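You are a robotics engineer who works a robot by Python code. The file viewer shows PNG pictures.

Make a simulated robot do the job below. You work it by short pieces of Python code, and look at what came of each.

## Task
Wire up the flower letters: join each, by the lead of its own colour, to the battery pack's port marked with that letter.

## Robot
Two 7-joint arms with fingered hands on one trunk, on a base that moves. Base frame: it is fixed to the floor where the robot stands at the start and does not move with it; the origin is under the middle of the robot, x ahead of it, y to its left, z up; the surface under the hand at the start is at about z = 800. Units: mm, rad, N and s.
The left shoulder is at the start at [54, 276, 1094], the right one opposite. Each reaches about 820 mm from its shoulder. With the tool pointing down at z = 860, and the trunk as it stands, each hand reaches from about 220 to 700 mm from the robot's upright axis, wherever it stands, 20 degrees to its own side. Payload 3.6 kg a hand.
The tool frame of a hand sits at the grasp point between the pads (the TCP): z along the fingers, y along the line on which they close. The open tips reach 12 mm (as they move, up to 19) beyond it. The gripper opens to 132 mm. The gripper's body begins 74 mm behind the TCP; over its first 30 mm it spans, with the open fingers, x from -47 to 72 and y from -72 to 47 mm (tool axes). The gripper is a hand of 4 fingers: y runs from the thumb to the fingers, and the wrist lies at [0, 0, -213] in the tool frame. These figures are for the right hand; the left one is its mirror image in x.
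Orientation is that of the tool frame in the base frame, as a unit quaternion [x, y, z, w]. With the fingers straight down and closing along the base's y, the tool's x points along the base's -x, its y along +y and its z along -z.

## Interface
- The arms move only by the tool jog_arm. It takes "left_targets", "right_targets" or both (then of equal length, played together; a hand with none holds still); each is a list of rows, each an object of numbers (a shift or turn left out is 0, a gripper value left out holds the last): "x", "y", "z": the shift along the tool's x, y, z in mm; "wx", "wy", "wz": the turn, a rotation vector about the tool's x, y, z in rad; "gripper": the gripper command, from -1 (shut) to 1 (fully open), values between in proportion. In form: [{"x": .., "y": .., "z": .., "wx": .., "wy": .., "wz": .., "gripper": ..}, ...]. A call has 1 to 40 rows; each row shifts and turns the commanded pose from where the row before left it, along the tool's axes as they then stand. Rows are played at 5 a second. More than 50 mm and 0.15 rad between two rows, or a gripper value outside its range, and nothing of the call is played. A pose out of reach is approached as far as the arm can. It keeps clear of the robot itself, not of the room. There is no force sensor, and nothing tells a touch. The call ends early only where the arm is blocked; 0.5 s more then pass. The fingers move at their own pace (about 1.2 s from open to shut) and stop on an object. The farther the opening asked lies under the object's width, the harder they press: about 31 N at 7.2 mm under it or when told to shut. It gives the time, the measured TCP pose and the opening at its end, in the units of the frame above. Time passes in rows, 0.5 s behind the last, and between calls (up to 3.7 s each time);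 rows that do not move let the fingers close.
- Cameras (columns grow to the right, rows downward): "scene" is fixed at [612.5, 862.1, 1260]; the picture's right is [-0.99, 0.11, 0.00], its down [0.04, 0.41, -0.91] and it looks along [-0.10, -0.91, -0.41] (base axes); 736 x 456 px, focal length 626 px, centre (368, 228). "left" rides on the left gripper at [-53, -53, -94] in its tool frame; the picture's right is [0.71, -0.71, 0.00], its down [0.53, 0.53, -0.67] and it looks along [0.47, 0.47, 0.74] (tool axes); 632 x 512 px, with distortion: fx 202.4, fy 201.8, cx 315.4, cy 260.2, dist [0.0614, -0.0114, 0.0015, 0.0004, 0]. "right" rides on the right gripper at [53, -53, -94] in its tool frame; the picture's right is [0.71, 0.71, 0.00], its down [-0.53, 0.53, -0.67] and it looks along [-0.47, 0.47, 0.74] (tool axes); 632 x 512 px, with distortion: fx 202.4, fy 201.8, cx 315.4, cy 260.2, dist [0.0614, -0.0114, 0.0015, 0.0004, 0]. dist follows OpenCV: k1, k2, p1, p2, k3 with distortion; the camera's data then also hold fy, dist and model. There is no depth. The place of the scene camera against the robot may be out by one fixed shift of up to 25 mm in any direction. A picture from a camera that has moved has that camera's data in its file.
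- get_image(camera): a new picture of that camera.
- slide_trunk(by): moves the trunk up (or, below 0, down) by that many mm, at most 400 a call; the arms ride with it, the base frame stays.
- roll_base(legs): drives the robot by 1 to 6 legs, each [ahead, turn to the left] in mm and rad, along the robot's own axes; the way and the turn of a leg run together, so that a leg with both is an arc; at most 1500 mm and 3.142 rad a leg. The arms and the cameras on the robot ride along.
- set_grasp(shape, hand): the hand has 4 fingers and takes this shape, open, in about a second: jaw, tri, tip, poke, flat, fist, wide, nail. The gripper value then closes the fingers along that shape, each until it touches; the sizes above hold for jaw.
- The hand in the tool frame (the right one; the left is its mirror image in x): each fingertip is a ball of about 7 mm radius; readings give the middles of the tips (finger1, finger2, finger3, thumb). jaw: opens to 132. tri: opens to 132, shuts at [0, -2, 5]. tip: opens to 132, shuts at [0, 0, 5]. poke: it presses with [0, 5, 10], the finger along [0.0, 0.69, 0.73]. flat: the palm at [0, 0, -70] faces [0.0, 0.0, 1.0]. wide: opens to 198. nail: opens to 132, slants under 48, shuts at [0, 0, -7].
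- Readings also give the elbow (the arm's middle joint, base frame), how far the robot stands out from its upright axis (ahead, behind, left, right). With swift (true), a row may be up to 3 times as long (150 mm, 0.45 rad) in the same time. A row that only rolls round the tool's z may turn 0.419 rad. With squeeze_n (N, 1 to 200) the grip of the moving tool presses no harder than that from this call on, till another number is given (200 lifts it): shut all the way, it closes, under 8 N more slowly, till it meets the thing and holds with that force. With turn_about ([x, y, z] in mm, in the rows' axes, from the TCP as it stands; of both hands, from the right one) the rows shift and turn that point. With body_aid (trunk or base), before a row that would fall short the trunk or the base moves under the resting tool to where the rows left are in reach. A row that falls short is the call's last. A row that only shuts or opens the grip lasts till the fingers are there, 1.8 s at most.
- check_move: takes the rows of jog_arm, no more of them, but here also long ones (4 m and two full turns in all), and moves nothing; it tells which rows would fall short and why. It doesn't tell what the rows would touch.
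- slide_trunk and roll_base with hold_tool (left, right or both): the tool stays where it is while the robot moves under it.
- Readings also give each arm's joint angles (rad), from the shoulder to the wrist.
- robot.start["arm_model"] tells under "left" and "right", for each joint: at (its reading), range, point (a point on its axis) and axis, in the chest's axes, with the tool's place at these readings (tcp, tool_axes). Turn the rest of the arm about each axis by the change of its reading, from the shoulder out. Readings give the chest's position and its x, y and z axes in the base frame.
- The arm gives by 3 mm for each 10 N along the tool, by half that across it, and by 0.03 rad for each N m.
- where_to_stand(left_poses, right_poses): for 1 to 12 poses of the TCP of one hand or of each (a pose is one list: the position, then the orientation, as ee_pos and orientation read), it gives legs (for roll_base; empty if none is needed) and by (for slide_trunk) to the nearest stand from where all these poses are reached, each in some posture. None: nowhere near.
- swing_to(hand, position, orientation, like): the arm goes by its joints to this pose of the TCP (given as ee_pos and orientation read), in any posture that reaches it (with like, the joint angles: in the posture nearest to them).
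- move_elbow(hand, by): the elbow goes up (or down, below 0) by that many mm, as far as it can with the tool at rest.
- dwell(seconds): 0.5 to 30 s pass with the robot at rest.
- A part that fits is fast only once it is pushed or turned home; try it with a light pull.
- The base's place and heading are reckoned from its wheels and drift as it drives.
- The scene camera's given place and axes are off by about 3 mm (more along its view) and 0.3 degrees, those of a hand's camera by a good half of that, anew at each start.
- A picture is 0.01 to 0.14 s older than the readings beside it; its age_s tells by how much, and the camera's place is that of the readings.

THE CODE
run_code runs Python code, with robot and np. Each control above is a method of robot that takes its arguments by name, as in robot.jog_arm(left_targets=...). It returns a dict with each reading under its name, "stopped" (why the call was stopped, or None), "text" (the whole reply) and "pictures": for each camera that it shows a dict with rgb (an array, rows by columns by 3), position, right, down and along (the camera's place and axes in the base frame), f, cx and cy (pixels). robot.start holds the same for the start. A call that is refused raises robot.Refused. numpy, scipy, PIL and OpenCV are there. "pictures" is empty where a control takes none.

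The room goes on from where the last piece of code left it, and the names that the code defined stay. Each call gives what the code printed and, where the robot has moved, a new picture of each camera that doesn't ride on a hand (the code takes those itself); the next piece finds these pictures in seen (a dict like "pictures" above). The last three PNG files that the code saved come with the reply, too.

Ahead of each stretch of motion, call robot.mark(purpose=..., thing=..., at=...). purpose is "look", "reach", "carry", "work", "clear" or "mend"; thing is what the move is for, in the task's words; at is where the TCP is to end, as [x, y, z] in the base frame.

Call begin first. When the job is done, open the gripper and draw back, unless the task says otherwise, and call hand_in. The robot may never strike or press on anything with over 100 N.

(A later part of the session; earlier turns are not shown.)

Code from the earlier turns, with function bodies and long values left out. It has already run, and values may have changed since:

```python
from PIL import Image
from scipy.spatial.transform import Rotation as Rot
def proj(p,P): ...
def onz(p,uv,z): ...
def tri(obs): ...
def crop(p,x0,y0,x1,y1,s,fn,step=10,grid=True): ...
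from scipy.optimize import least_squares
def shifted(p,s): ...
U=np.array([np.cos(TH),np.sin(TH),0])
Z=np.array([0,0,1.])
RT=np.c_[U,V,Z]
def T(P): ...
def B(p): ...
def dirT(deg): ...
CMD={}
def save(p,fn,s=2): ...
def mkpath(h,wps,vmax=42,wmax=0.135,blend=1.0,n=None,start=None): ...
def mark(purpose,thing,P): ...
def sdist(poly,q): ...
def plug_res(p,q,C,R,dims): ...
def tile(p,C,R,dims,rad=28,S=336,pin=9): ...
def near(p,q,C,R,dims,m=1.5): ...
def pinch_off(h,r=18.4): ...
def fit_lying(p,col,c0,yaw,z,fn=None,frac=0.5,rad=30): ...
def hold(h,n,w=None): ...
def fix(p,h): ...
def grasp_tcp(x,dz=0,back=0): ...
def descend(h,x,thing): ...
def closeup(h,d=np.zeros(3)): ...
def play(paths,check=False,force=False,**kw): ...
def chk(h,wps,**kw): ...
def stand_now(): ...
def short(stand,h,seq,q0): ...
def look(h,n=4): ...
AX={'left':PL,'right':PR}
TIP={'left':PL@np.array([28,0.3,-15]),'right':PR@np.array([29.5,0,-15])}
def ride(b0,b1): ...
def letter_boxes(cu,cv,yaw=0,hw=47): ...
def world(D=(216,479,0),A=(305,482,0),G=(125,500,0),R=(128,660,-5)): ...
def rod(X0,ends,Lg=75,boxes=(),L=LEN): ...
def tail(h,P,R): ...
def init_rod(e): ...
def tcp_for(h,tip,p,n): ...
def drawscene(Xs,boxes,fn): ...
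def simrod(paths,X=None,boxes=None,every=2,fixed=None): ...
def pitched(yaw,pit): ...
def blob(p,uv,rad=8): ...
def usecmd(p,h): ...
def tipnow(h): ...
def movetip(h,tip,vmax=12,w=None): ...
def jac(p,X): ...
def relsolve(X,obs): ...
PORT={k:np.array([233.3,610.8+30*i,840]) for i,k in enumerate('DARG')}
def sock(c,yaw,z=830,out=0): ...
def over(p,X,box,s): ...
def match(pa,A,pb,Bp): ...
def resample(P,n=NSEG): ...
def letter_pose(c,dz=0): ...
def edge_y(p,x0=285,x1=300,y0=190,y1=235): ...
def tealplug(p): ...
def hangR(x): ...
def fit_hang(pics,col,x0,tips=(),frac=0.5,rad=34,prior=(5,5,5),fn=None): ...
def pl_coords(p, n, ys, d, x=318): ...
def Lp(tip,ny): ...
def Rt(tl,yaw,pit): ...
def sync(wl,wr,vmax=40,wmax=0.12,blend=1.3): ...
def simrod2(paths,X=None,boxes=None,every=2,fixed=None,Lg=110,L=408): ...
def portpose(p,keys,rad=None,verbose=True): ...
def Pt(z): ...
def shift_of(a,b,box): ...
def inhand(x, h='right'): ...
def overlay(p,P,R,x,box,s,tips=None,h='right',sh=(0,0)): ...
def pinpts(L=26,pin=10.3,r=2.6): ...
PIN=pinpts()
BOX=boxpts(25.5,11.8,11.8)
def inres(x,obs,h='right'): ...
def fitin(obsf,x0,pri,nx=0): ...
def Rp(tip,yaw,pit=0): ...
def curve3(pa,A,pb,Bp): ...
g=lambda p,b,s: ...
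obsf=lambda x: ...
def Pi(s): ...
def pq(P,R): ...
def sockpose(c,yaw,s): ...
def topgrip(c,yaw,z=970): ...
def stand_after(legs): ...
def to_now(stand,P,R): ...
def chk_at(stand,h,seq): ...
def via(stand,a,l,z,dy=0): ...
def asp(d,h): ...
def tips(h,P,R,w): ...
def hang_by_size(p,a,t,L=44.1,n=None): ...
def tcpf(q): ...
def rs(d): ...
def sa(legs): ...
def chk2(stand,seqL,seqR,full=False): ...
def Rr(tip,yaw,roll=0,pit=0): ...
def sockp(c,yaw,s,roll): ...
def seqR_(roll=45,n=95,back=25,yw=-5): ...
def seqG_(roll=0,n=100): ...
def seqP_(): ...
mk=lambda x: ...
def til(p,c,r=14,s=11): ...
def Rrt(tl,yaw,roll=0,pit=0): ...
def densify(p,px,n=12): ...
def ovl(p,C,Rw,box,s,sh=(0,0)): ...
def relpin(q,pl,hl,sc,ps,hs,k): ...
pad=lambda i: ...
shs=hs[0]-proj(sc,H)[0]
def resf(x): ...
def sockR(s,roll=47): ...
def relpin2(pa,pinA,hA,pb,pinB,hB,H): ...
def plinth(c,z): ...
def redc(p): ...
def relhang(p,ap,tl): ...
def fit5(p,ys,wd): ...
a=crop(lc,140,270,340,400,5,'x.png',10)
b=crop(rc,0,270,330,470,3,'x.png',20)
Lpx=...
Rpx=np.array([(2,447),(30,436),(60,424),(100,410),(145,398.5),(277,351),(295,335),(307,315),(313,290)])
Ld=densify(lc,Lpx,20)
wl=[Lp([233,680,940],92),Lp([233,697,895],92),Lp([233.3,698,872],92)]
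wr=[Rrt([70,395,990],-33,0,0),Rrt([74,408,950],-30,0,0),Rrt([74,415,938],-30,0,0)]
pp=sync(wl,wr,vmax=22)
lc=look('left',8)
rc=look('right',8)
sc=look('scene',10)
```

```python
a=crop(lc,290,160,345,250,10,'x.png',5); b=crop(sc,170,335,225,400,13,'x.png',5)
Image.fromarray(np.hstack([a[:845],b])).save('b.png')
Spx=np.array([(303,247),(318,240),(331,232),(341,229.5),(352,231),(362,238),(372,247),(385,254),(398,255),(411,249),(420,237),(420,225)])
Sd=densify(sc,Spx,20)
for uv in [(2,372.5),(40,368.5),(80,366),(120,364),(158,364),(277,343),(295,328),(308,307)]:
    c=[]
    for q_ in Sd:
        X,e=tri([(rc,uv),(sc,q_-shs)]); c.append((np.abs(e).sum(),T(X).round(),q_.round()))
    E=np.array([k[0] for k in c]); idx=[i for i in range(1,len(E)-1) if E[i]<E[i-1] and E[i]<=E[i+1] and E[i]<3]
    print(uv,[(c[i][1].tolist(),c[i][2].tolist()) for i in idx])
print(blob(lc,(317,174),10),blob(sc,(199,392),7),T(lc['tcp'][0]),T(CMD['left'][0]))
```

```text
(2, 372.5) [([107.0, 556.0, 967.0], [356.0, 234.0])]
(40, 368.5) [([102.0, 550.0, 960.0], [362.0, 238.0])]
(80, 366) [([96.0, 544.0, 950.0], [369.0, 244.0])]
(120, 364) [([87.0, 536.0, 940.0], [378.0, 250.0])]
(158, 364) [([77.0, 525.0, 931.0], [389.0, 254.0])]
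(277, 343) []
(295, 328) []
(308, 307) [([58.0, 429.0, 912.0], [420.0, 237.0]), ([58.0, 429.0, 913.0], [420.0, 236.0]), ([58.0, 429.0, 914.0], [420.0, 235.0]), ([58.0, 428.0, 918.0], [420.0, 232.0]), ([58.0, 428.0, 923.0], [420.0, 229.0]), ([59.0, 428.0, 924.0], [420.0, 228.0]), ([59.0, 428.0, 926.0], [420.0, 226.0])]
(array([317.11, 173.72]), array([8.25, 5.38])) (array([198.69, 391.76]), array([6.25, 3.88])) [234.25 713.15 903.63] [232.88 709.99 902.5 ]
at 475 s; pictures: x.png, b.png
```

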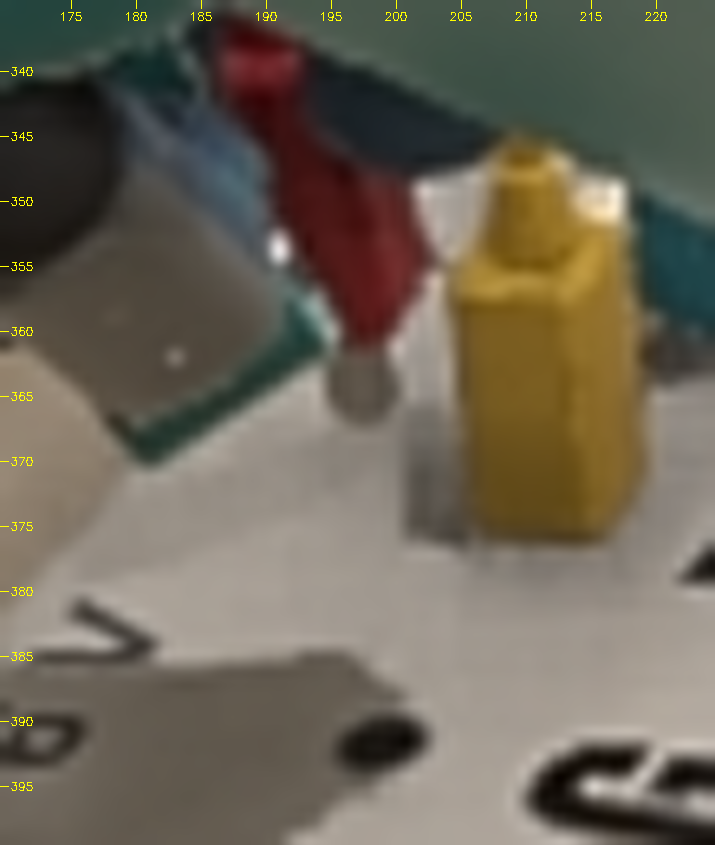

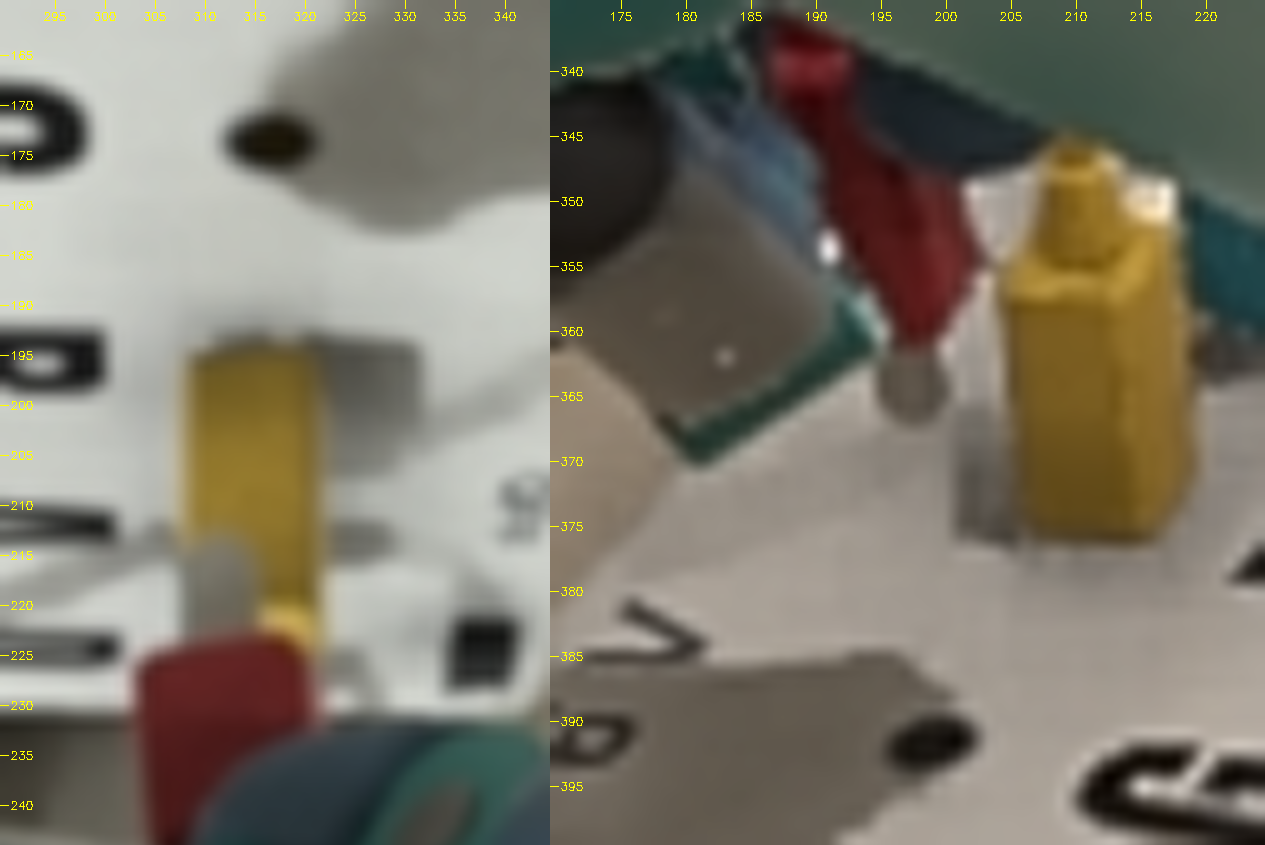

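```python
lcu=usecmd(lc,'left'); hl=blob(lc,(317,174),10)[0]; hs=blob(sc,(199,392),7)[0]; HG=B(PORT['G'])
# camera shift from the hole: assume height as commanded
hq=onz(lcu,hl,840); DQ=HG-hq; print('DQ',DQ@RT); q=shifted(lcu,DQ); shs=hs-proj(sc,HG)[0]
def fithang(q,bodyL,pinL,bodyS,pinS,x0,extra=()):
    def rs(x):
        Rw=hangR(x); C=B(x[:3]); o=[]
        for p,s_,b_,p_ in ((q,0,bodyL,pinL),(sc,shs,bodyS,pinS)):
            o+=[sdist(proj(p,C+BOX@Rw.T)+s_,np.array(b_,float))*2,sdist(proj(p,C+PIN@Rw.T)+s_,np.array(p_,float))*2]
        for uv,loc in extra: o.append((proj(sc,C+Rw@np.array(loc))[0]+shs-uv)*0.7)
        return np.r_[np.concatenate(o),(x[3:]-np.array(x0[3:]))/[6,6,8]]
    s=least_squares(rs,np.array(x0,float)); print(s.x.round(1),np.sqrt(np.diag(np.linalg.inv(s.jac.T@s.jac))).round(1),s.fun.round(1)); return s.x
x=fithang(q,[(303.2,227),(304,235),(304.8,242),(307,224.6),(312,223.5),(317,222.7),(320.6,226),(321.6,231)],[(311.5,213),(307.8,218),(315.2,218),(307.9,222),(315.3,221)],
  [(201.3,348.5),(202.3,352),(203,355.3),(201.2,358.5),(199.5,361)],[(197.5,367.2),(194.8,364),(200.2,364)],[231,700,896,5,-3,95],extra=[(np.array([190.5,340.5]),[-13,5,5])])
Rw=hangR(x); C=B(x[:3]); Xa=C+Rw[:,0]*23.3; print(T(Xa),Rw[:,0]@RT,Rw[:,1]@RT)
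Image.fromarray(np.hstack([ovl(q,C,Rw,(290,200,340,250),14),ovl(sc,C,Rw,(172,325,222,375),14,shs)])).save('b.png')
```

```text
DQ [0.78 4.75 0.  ]
[231.6 703.4 896.    6.7  -3.4  97.1] [0.3 0.6 0.3 1.1 1.6 2.9] [-0.5 -0.4 -0.5 -1.1 -0.4 -0.2 -1.  -0.4 -0.3 -0.6  0.2  0.1 -0.4 -0.6
 -0.6  1.2  1.3  1.   0.4  0.1 -0.6  1.2 -0.8  0.3 -0.1  0.3]
[228.84 701.99 872.9 ] [-0.12 -0.06 -0.99] [-0.99 -0.12  0.12]
at 475 s; pictures: x.png, b.png
```

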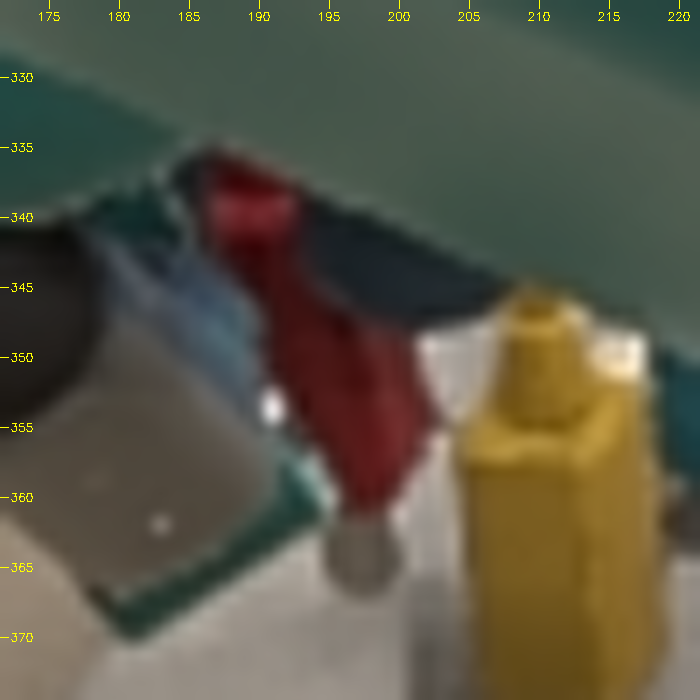

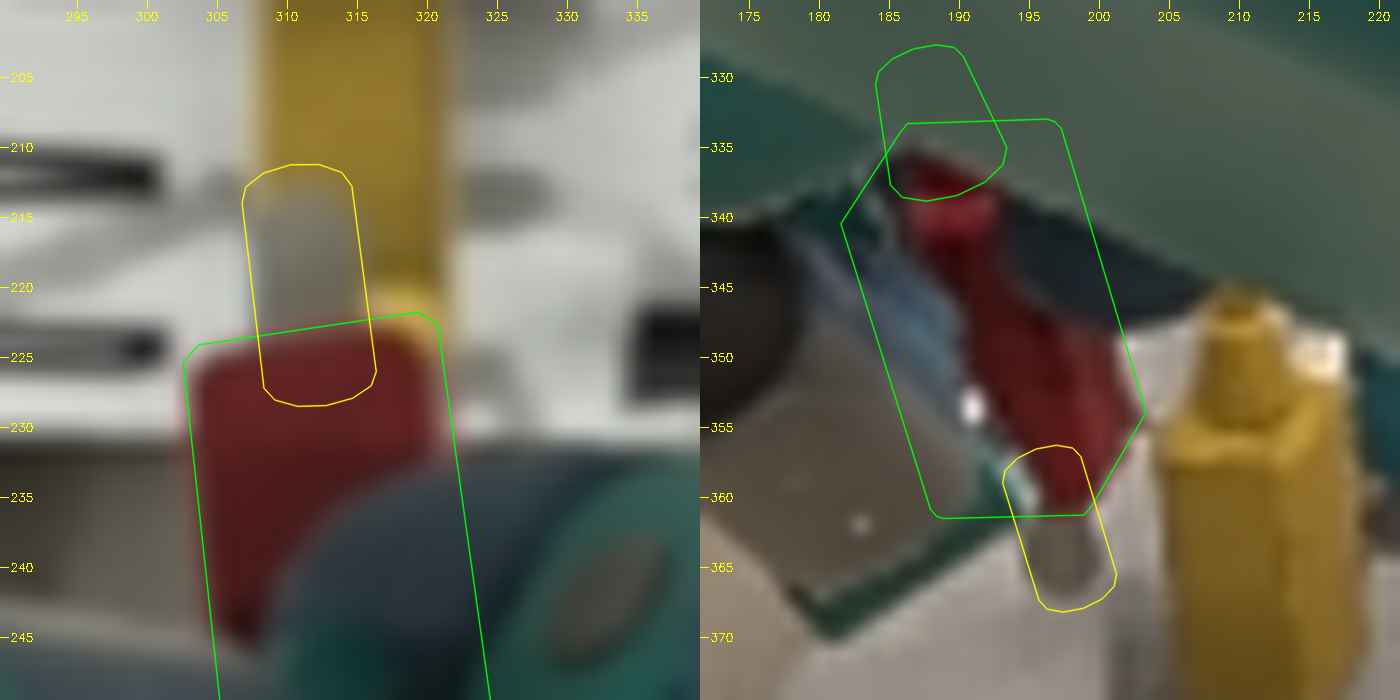

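```python
P,R=CMD['left']; Xa=B([229.3,701.8,872.9]); Rw=hangR([0,0,0,5.7,-3,96])
TIP['left']=R.T@(Xa-DQ-P); AX['left']=R.T@Rw; print(TIP['left'])
Pn,Rn=tcp_for('left',np.array(PORT['G'])+[0,0,4.5],-Z,dirT(96)); Pn=Pn-DQ
print(T(Pn)-T(P),Rot.from_matrix(Rn@R.T).as_rotvec()@RT)
mark('carry','red lead to port G',Pn)
r=play({'left':mkpath('left',[(Pn+Z*10,Rn,None,9),(Pn,Rn,None,6)],blend=0.8,wmax=0.06)})
```

```text
[-7.22 -0.42 31.79]
[  1.01  -2.58 -27.48] [ 0.05 -0.1   0.  ]
left tcp [234.06 711.58 877.7 ] err [0.17 4.17 2.68] rot [ 5.  2. -4.] gap 22.6 q [ 1.35  0.85 -1.11  1.03 -1.22  1.29  1.13] el [ -63.  902. 1062.]
at 477 s; pictures: scene
```

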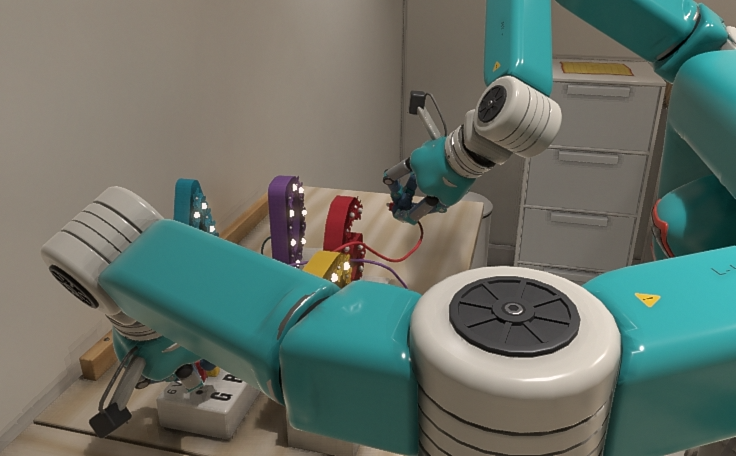

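```python
lc=look('left',8); sc=look('scene',10)
a=crop(lc,290,175,345,255,11,'x.png',5); b=crop(sc,175,355,225,410,16,'x.png',5)
Image.fromarray(np.hstack([a,b])).save('b.png')
print(T(lc['tcp'][0]),T(CMD['left'][0]))
```

```text
[233.45 709.16 878.53] [233.89 707.42 875.02]
at 480 s; pictures: x.png, b.png
```

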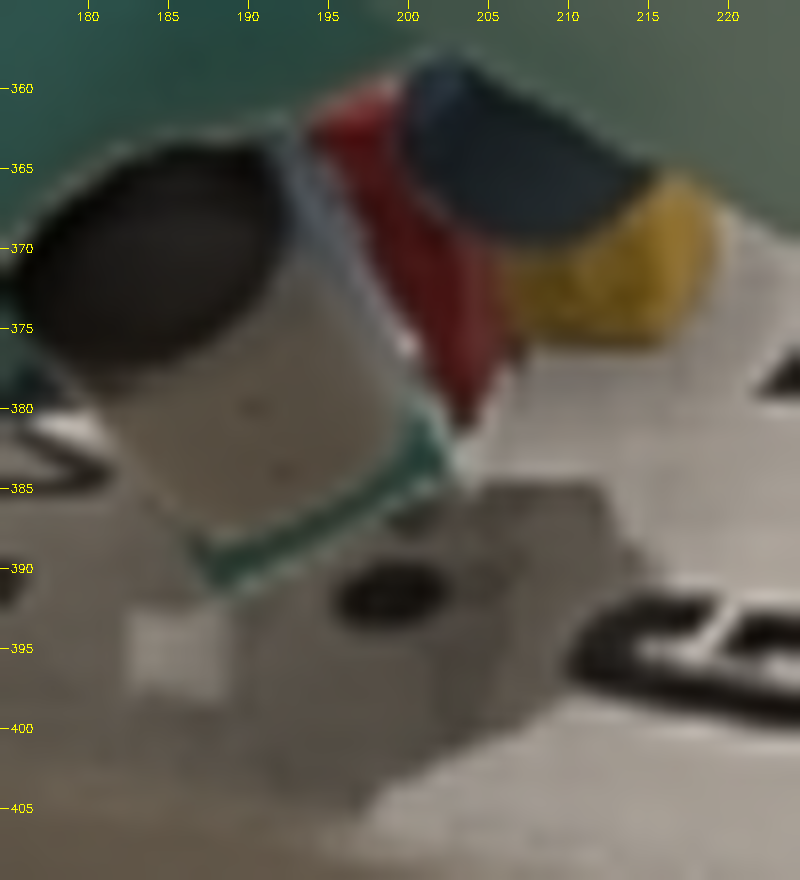

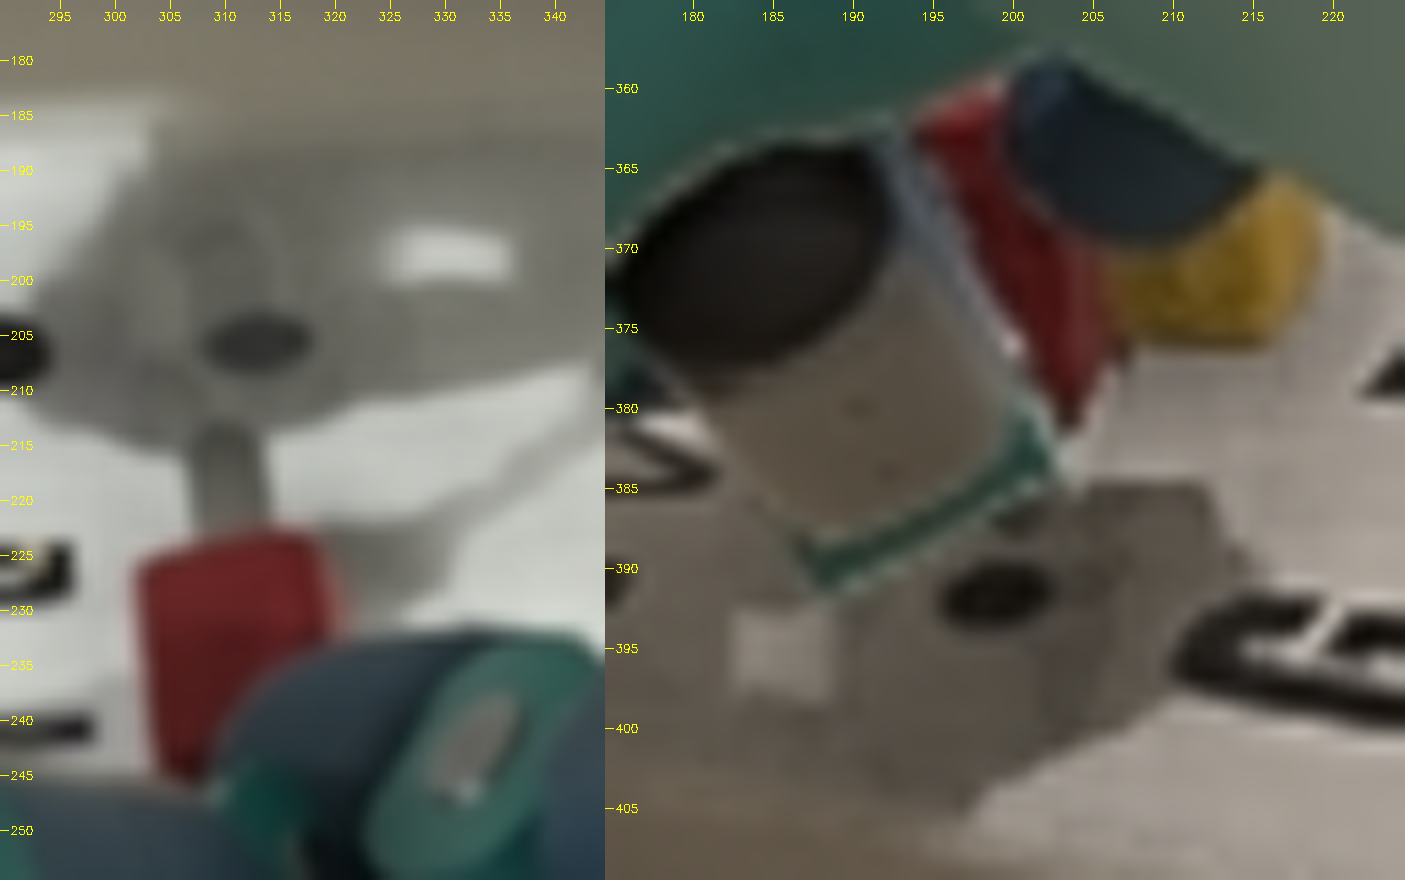

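```python
lcu=usecmd(lc,'left'); hl=blob(lc,(313,205.6),9)[0]; hs=blob(sc,(199,392),6)[0]; print(hl,hs)
q=shifted(lcu,DQ)
d,e=relpin2(q,(309.8,212.8),hl,sc,(200.3,388.0),np.array([198.7,391.8]),HG); print(d@RT,e)
v_=proj(q,[HG,HG+Z*20]); print('vertical in image',v_,np.degrees(np.arctan2(*(v_[1]-v_[0]))))
print('by fit',(B(tipnow('left'))+DQ-HG)@RT, proj(q,B(tipnow('left'))+DQ), proj(q,HG))
x=fithang(shifted(lcu,HG-onz(lcu,hl,840)),[(302,227),(302.6,235),(303.5,243),(306,224.6),(311,223.2),(316,222.5),(319.5,226),(320.8,231)],[(309.8,212.8),(306.5,218),(313.7,218),(307,222),(314.3,221)],
  [(205.8,372),(206.6,376),(205,379),(203.5,381.5)],[(200.3,388.0),(198.7,387)],[232,701,868,1,0,96],extra=[(np.array([197.7,362.5]),[-13,5,5])])
Rw=hangR(x); print(x[:3]+Rw[:,0]@RT*23.3-PORT['G'])
```

```text
[312.89 205.78] [199.07 391.74]
[-2.65  0.33  5.59] [array([0., 0.]), array([-0., -0.])]
vertical in image [[310.77 207.9 ]
 [313.5  233.78]] 6.019937256101474
by fit [0.  0.  4.5] [[311.36 213.54]] [[310.77 207.9 ]]
[231.1 700.8 868.7   1.6  -1.9  97.3] [0.3 0.7 0.4 1.  1.6 2.1] [-0.7 -0.   0.1 -1.   0.2 -0.  -1.2 -0.1  0.5 -0.6 -0.4 -0.5 -0.1 -0.7
  0.2  0.3  0.1  0.1 -0.2  0.5 -0.6  0.1 -0.3  0.2]
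[-2.86 -0.82  5.47]
at 480 s; pictures: none, as the robot has not moved
```

```python
P,R=CMD['left']; P1=P+RT@np.array([2.7,0.1,-2.0]); P2=P1-Z*10.5
mark('work','red plug into port G',P2)
r=play({'left':mkpath('left',[(P1,R,None,1.8),(P2,R,None,2.2)],blend=0.4)}); print(r['left_fingertips'])
```

```text
left tcp [237.95 710.42 866.  ] err [1.36 2.9  3.48] rot [ 2. -1. -3.] gap 22.7 q [ 1.34  0.83 -1.11  0.99 -1.22  1.28  1.1 ] el [ -64.  898. 1058.]
[[12.7, 0.4, -14.6], [-0.2, 16.8, 2.9], [10.9, 0.2, 1.4], [-0.3, -1.6, -3.6]]
at 483 s; pictures: scene
```

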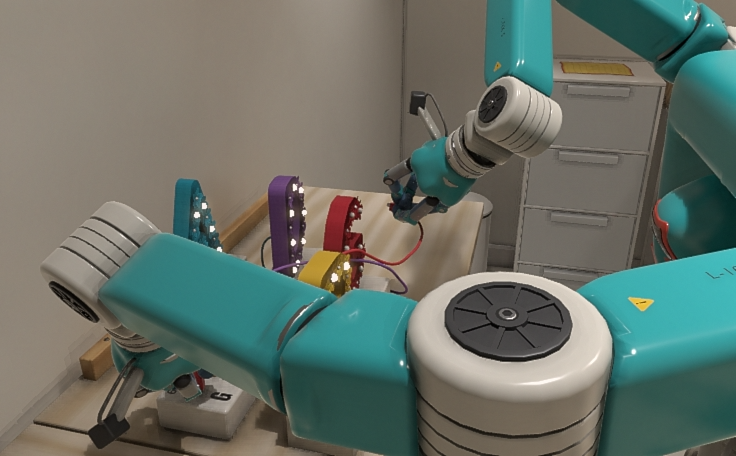

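```python
lc=look('left',6); sc=look('scene',6)
a=crop(lc,290,175,345,255,11,'x.png',5); b=crop(sc,175,355,225,410,16,'x.png',5)
Image.fromarray(np.hstack([a,b])).save('b.png')
print(T(lc['tcp'][0]),T(CMD['left'][0]))
```

```text
[236.18 708.56 866.48] [236.59 707.52 862.52]
at 485 s; pictures: x.png, b.png
```

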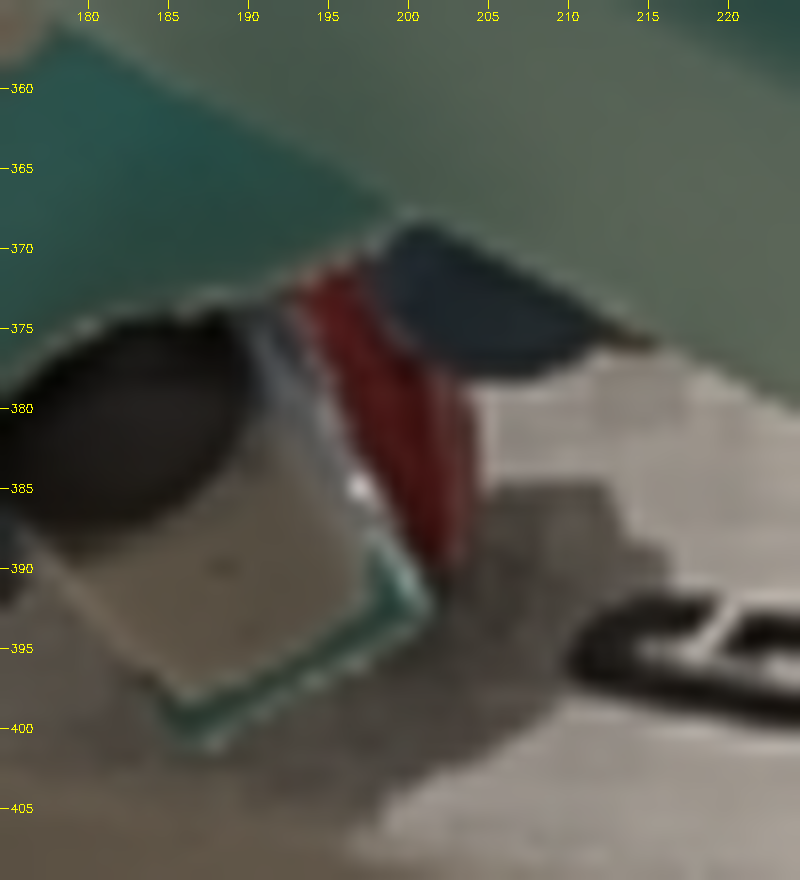

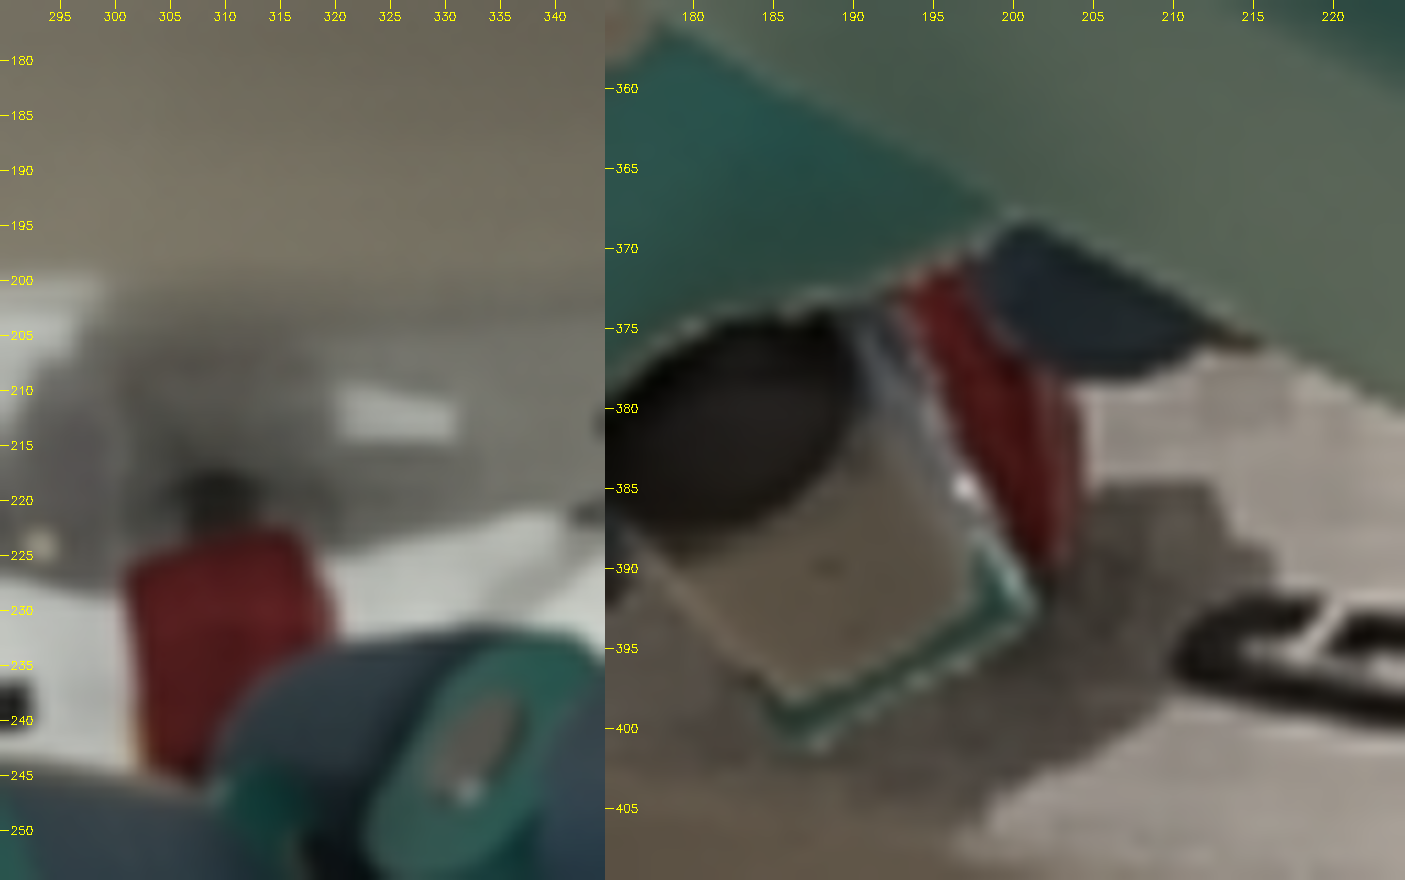

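```python
P,R=CMD['left']; P2=P-Z*9.5
mark('work','red plug into port G',P2)
r=play({'left':mkpath('left',[(P2,R,None,2.5)],blend=0.5)}); print(r['left_fingertips'])
```

```text
left tcp [237.22 710.35 861.6 ] err [0.64 2.83 8.58] rot [-3. -6. -3.] gap 22.7 q [ 1.33  0.82 -1.11  0.98 -1.22  1.27  1.09] el [ -66.  895. 1052.]
[[12.7, 0.4, -14.6], [-0.5, 16.5, 1.3], [10.9, 0.2, 1.4], [-0.3, -1.6, -3.6]]
at 487 s; pictures: scene
```

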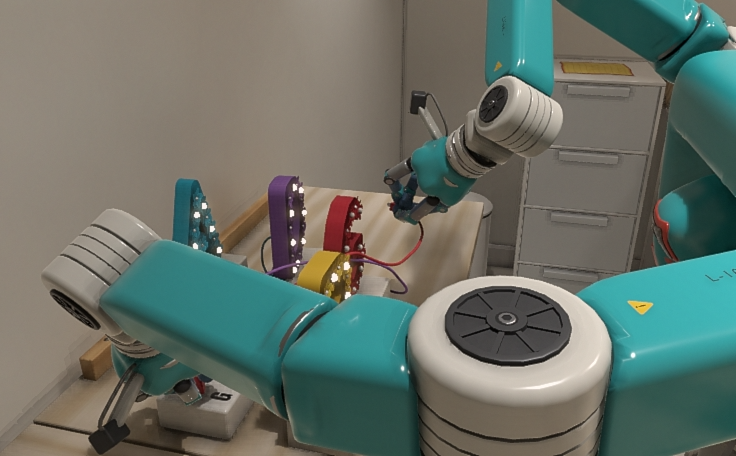

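```python
lc=look('left',6); sc=look('scene',6)
a=crop(lc,290,175,345,255,11,'x.png',5); b=crop(sc,175,355,225,410,16,'x.png',5)
Image.fromarray(np.hstack([a,b])).save('b.png'); lcH=lc
print(T(lc['tcp'][0]),T(CMD['left'][0]))
```

```text
[237.66 709.96 861.48] [236.59 707.52 853.02]
at 489 s; pictures: x.png, b.png
```

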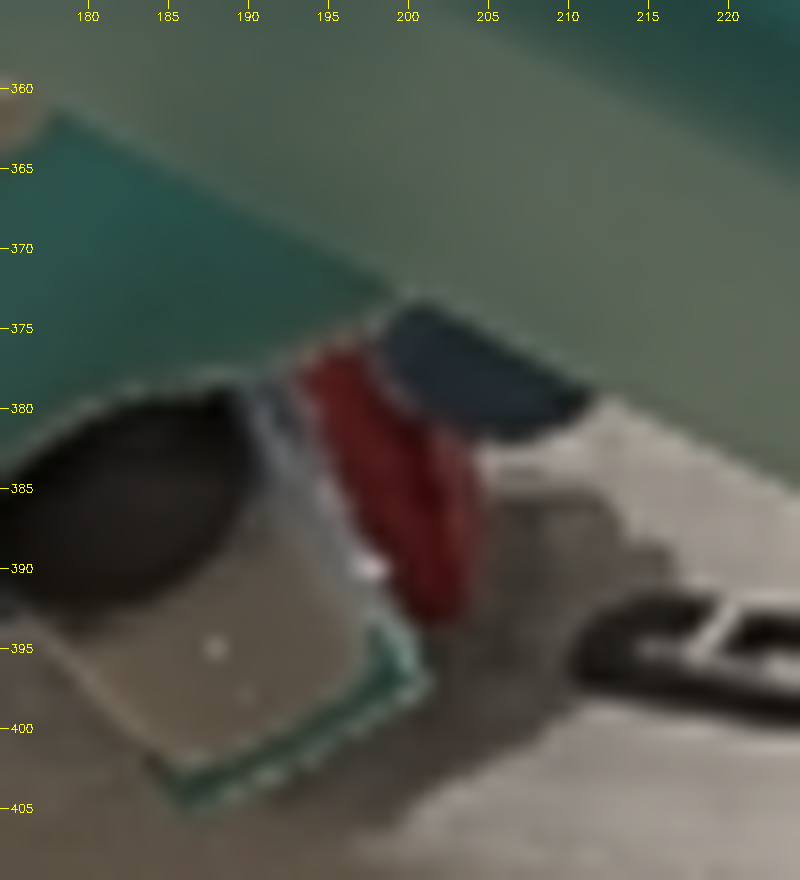

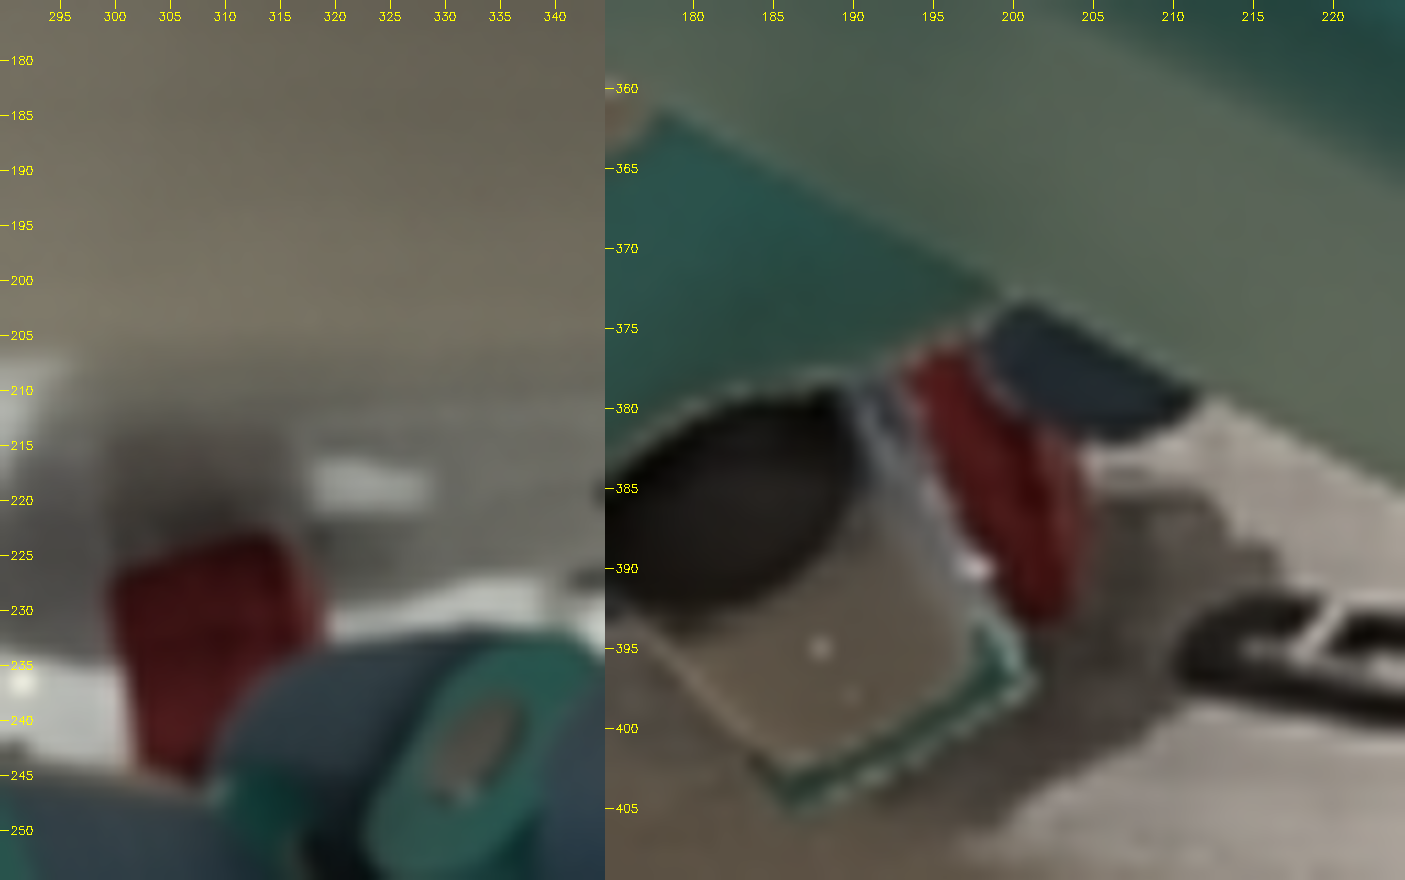

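```python
P,R=CMD['left']; P3=P+Z*7.7-U*0.8
mark('work','red plug in port G (light pull)',P3)
r=play({'left':mkpath('left',[(P3,R,None,3)],blend=0.5)})
```

```text
left tcp [236.8  710.61 861.8 ] err [1.01 3.1  1.08] rot [ 2.  1. -3.] gap 22.7 q [ 1.33  0.83 -1.11  0.99 -1.22  1.27  1.1 ] el [ -63.  897. 1056.]
at 490 s; pictures: scene
```

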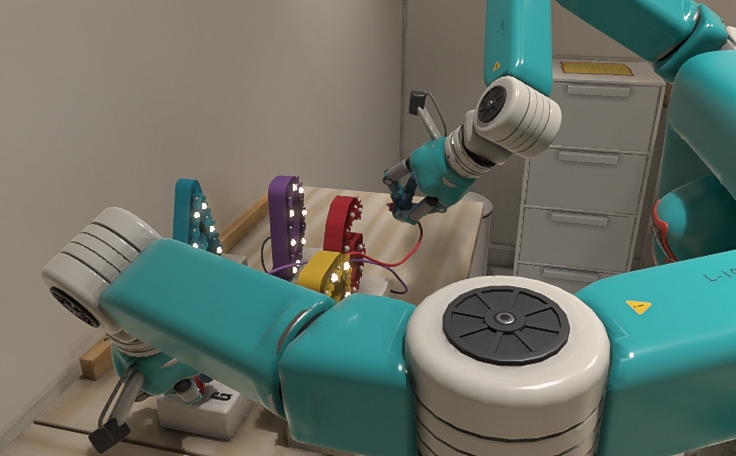

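```python
lc=look('left',6); sc=look('scene',6)
a=crop(lc,290,175,345,255,11,'x.png',5); b=crop(sc,175,355,225,410,16,'x.png',5)
Image.fromarray(np.hstack([a,b])).save('b.png')
print(T(lc['tcp'][0]),T(CMD['left'][0]))
P,R=CMD['left']
for w in (16,27,32): print(w,tips('left',lc['tcp'][0]+[0,0,-1],R,w))
```

```text
[237.9  707.61 862.  ] [235.79 707.52 860.72]
16 [array([249., 696., 863.]), array([228., 696., 861.]), array([228., 714., 850.]), array([249., 715., 852.])]
27 [array([253., 693., 865.]), array([224., 692., 862.]), array([224., 717., 848.]), array([253., 718., 851.])]
32 [array([254., 692., 866.]), array([222., 691., 863.]), array([223., 719., 847.]), array([255., 720., 850.])]
at 493 s; pictures: x.png, b.png
```

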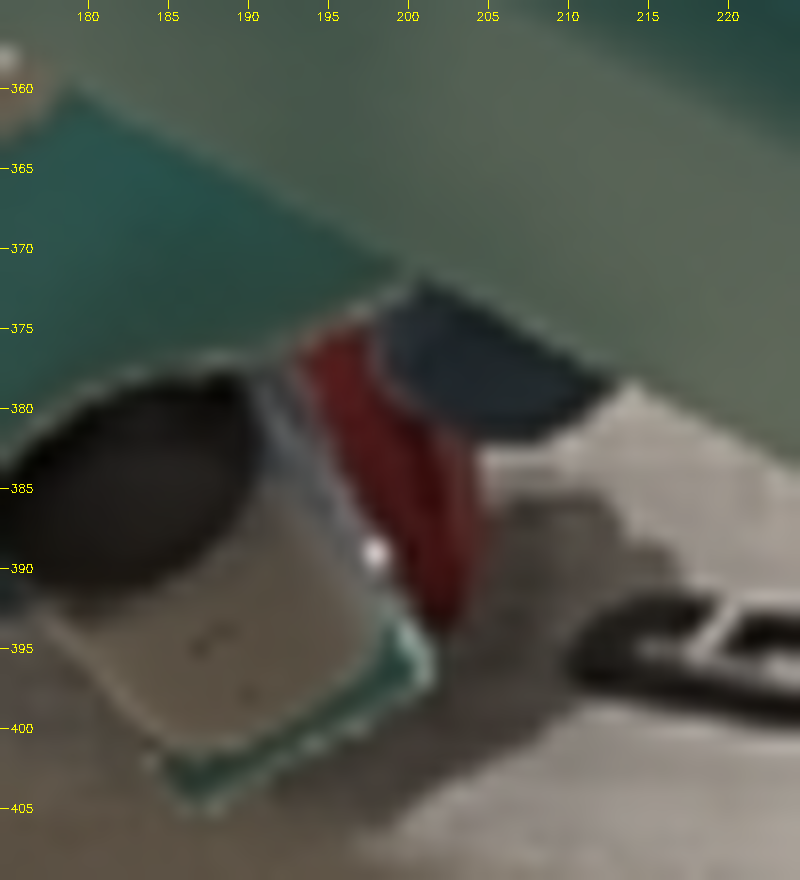

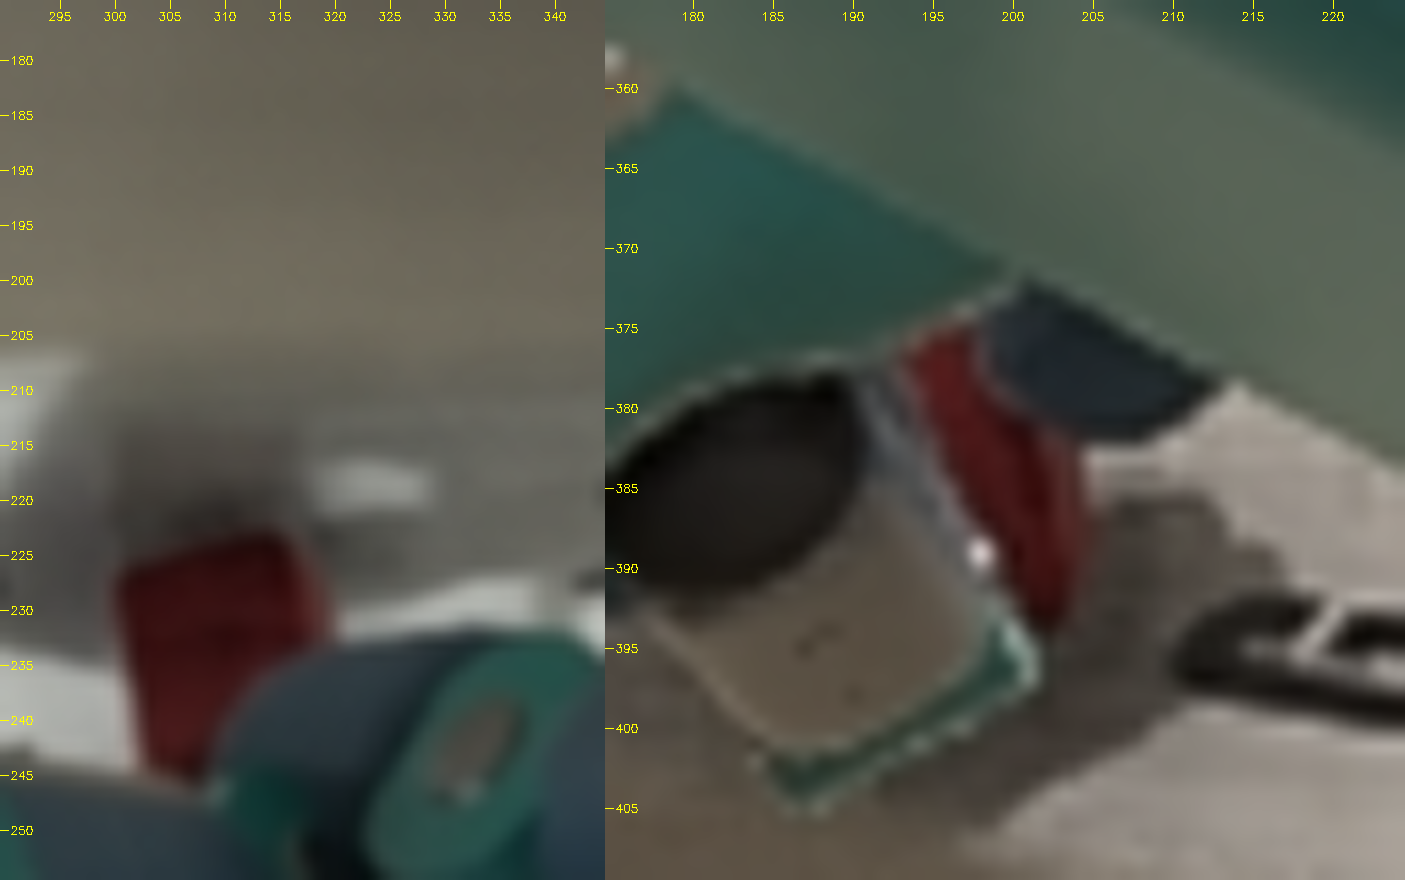

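```python
P,R=CMD['left']; Pn=P-Z*1.2
mark('clear','red plug in port G',Pn-R[:,2]*45)
r=play({'left':[(Pn,R,16),(Pn,R,26),(Pn+Z*0.8-U*1.0,R,30)]}); ft=np.array(r['left_fingertips']); print(ft)
if np.linalg.norm(ft[:,:2],axis=1).min()>19.5:
    r=play({'left':mkpath('left',[(Pn-R[:,2]*45+Z*5-U*1.5,R,34,12)],blend=0.8)})
```

```text
left tcp [234.95 709.57 861.  ] err [0.16 2.05 0.68] rot [ 5.  4. -4.] gap 28.5 q [ 1.33  0.83 -1.11  1.01 -1.22  1.27  1.1 ] el [ -65.  897. 1052.]
[[-21.   -0.2   5.5]
 [  0.2  21.3   6. ]
 [ 25.3  -0.3   5.9]
 [ -0.2 -21.3   6. ]]
left tcp [229.95 731.45 904.2 ] err [0.33 1.44 0.98] rot [ 5.  2. -4.] gap 34.3 q [ 1.37  0.91 -1.09  1.03 -1.19  1.35  1.11] el [ -70.  911. 1075.]
at 496 s; pictures: scene
```

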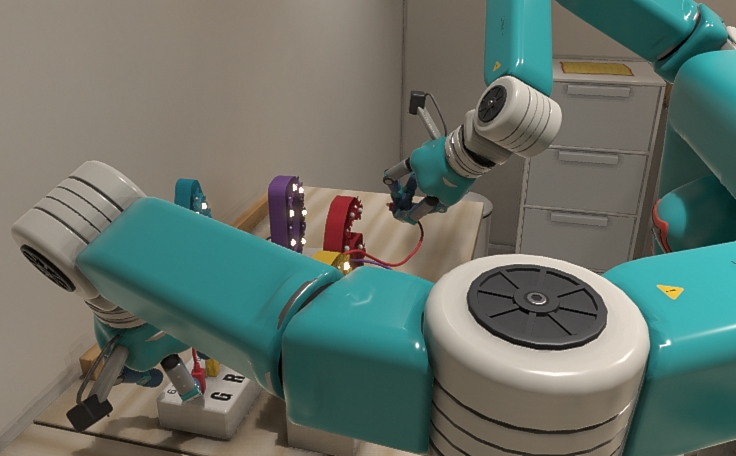

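```python
lc=look('left',4); rc=look('right',4); sc=look('scene',4); save(lc,'l.png'); save(rc,'r.png'); save(sc,'s.png')
```

```text
at 500 s; pictures: l.png, r.png, s.png
```

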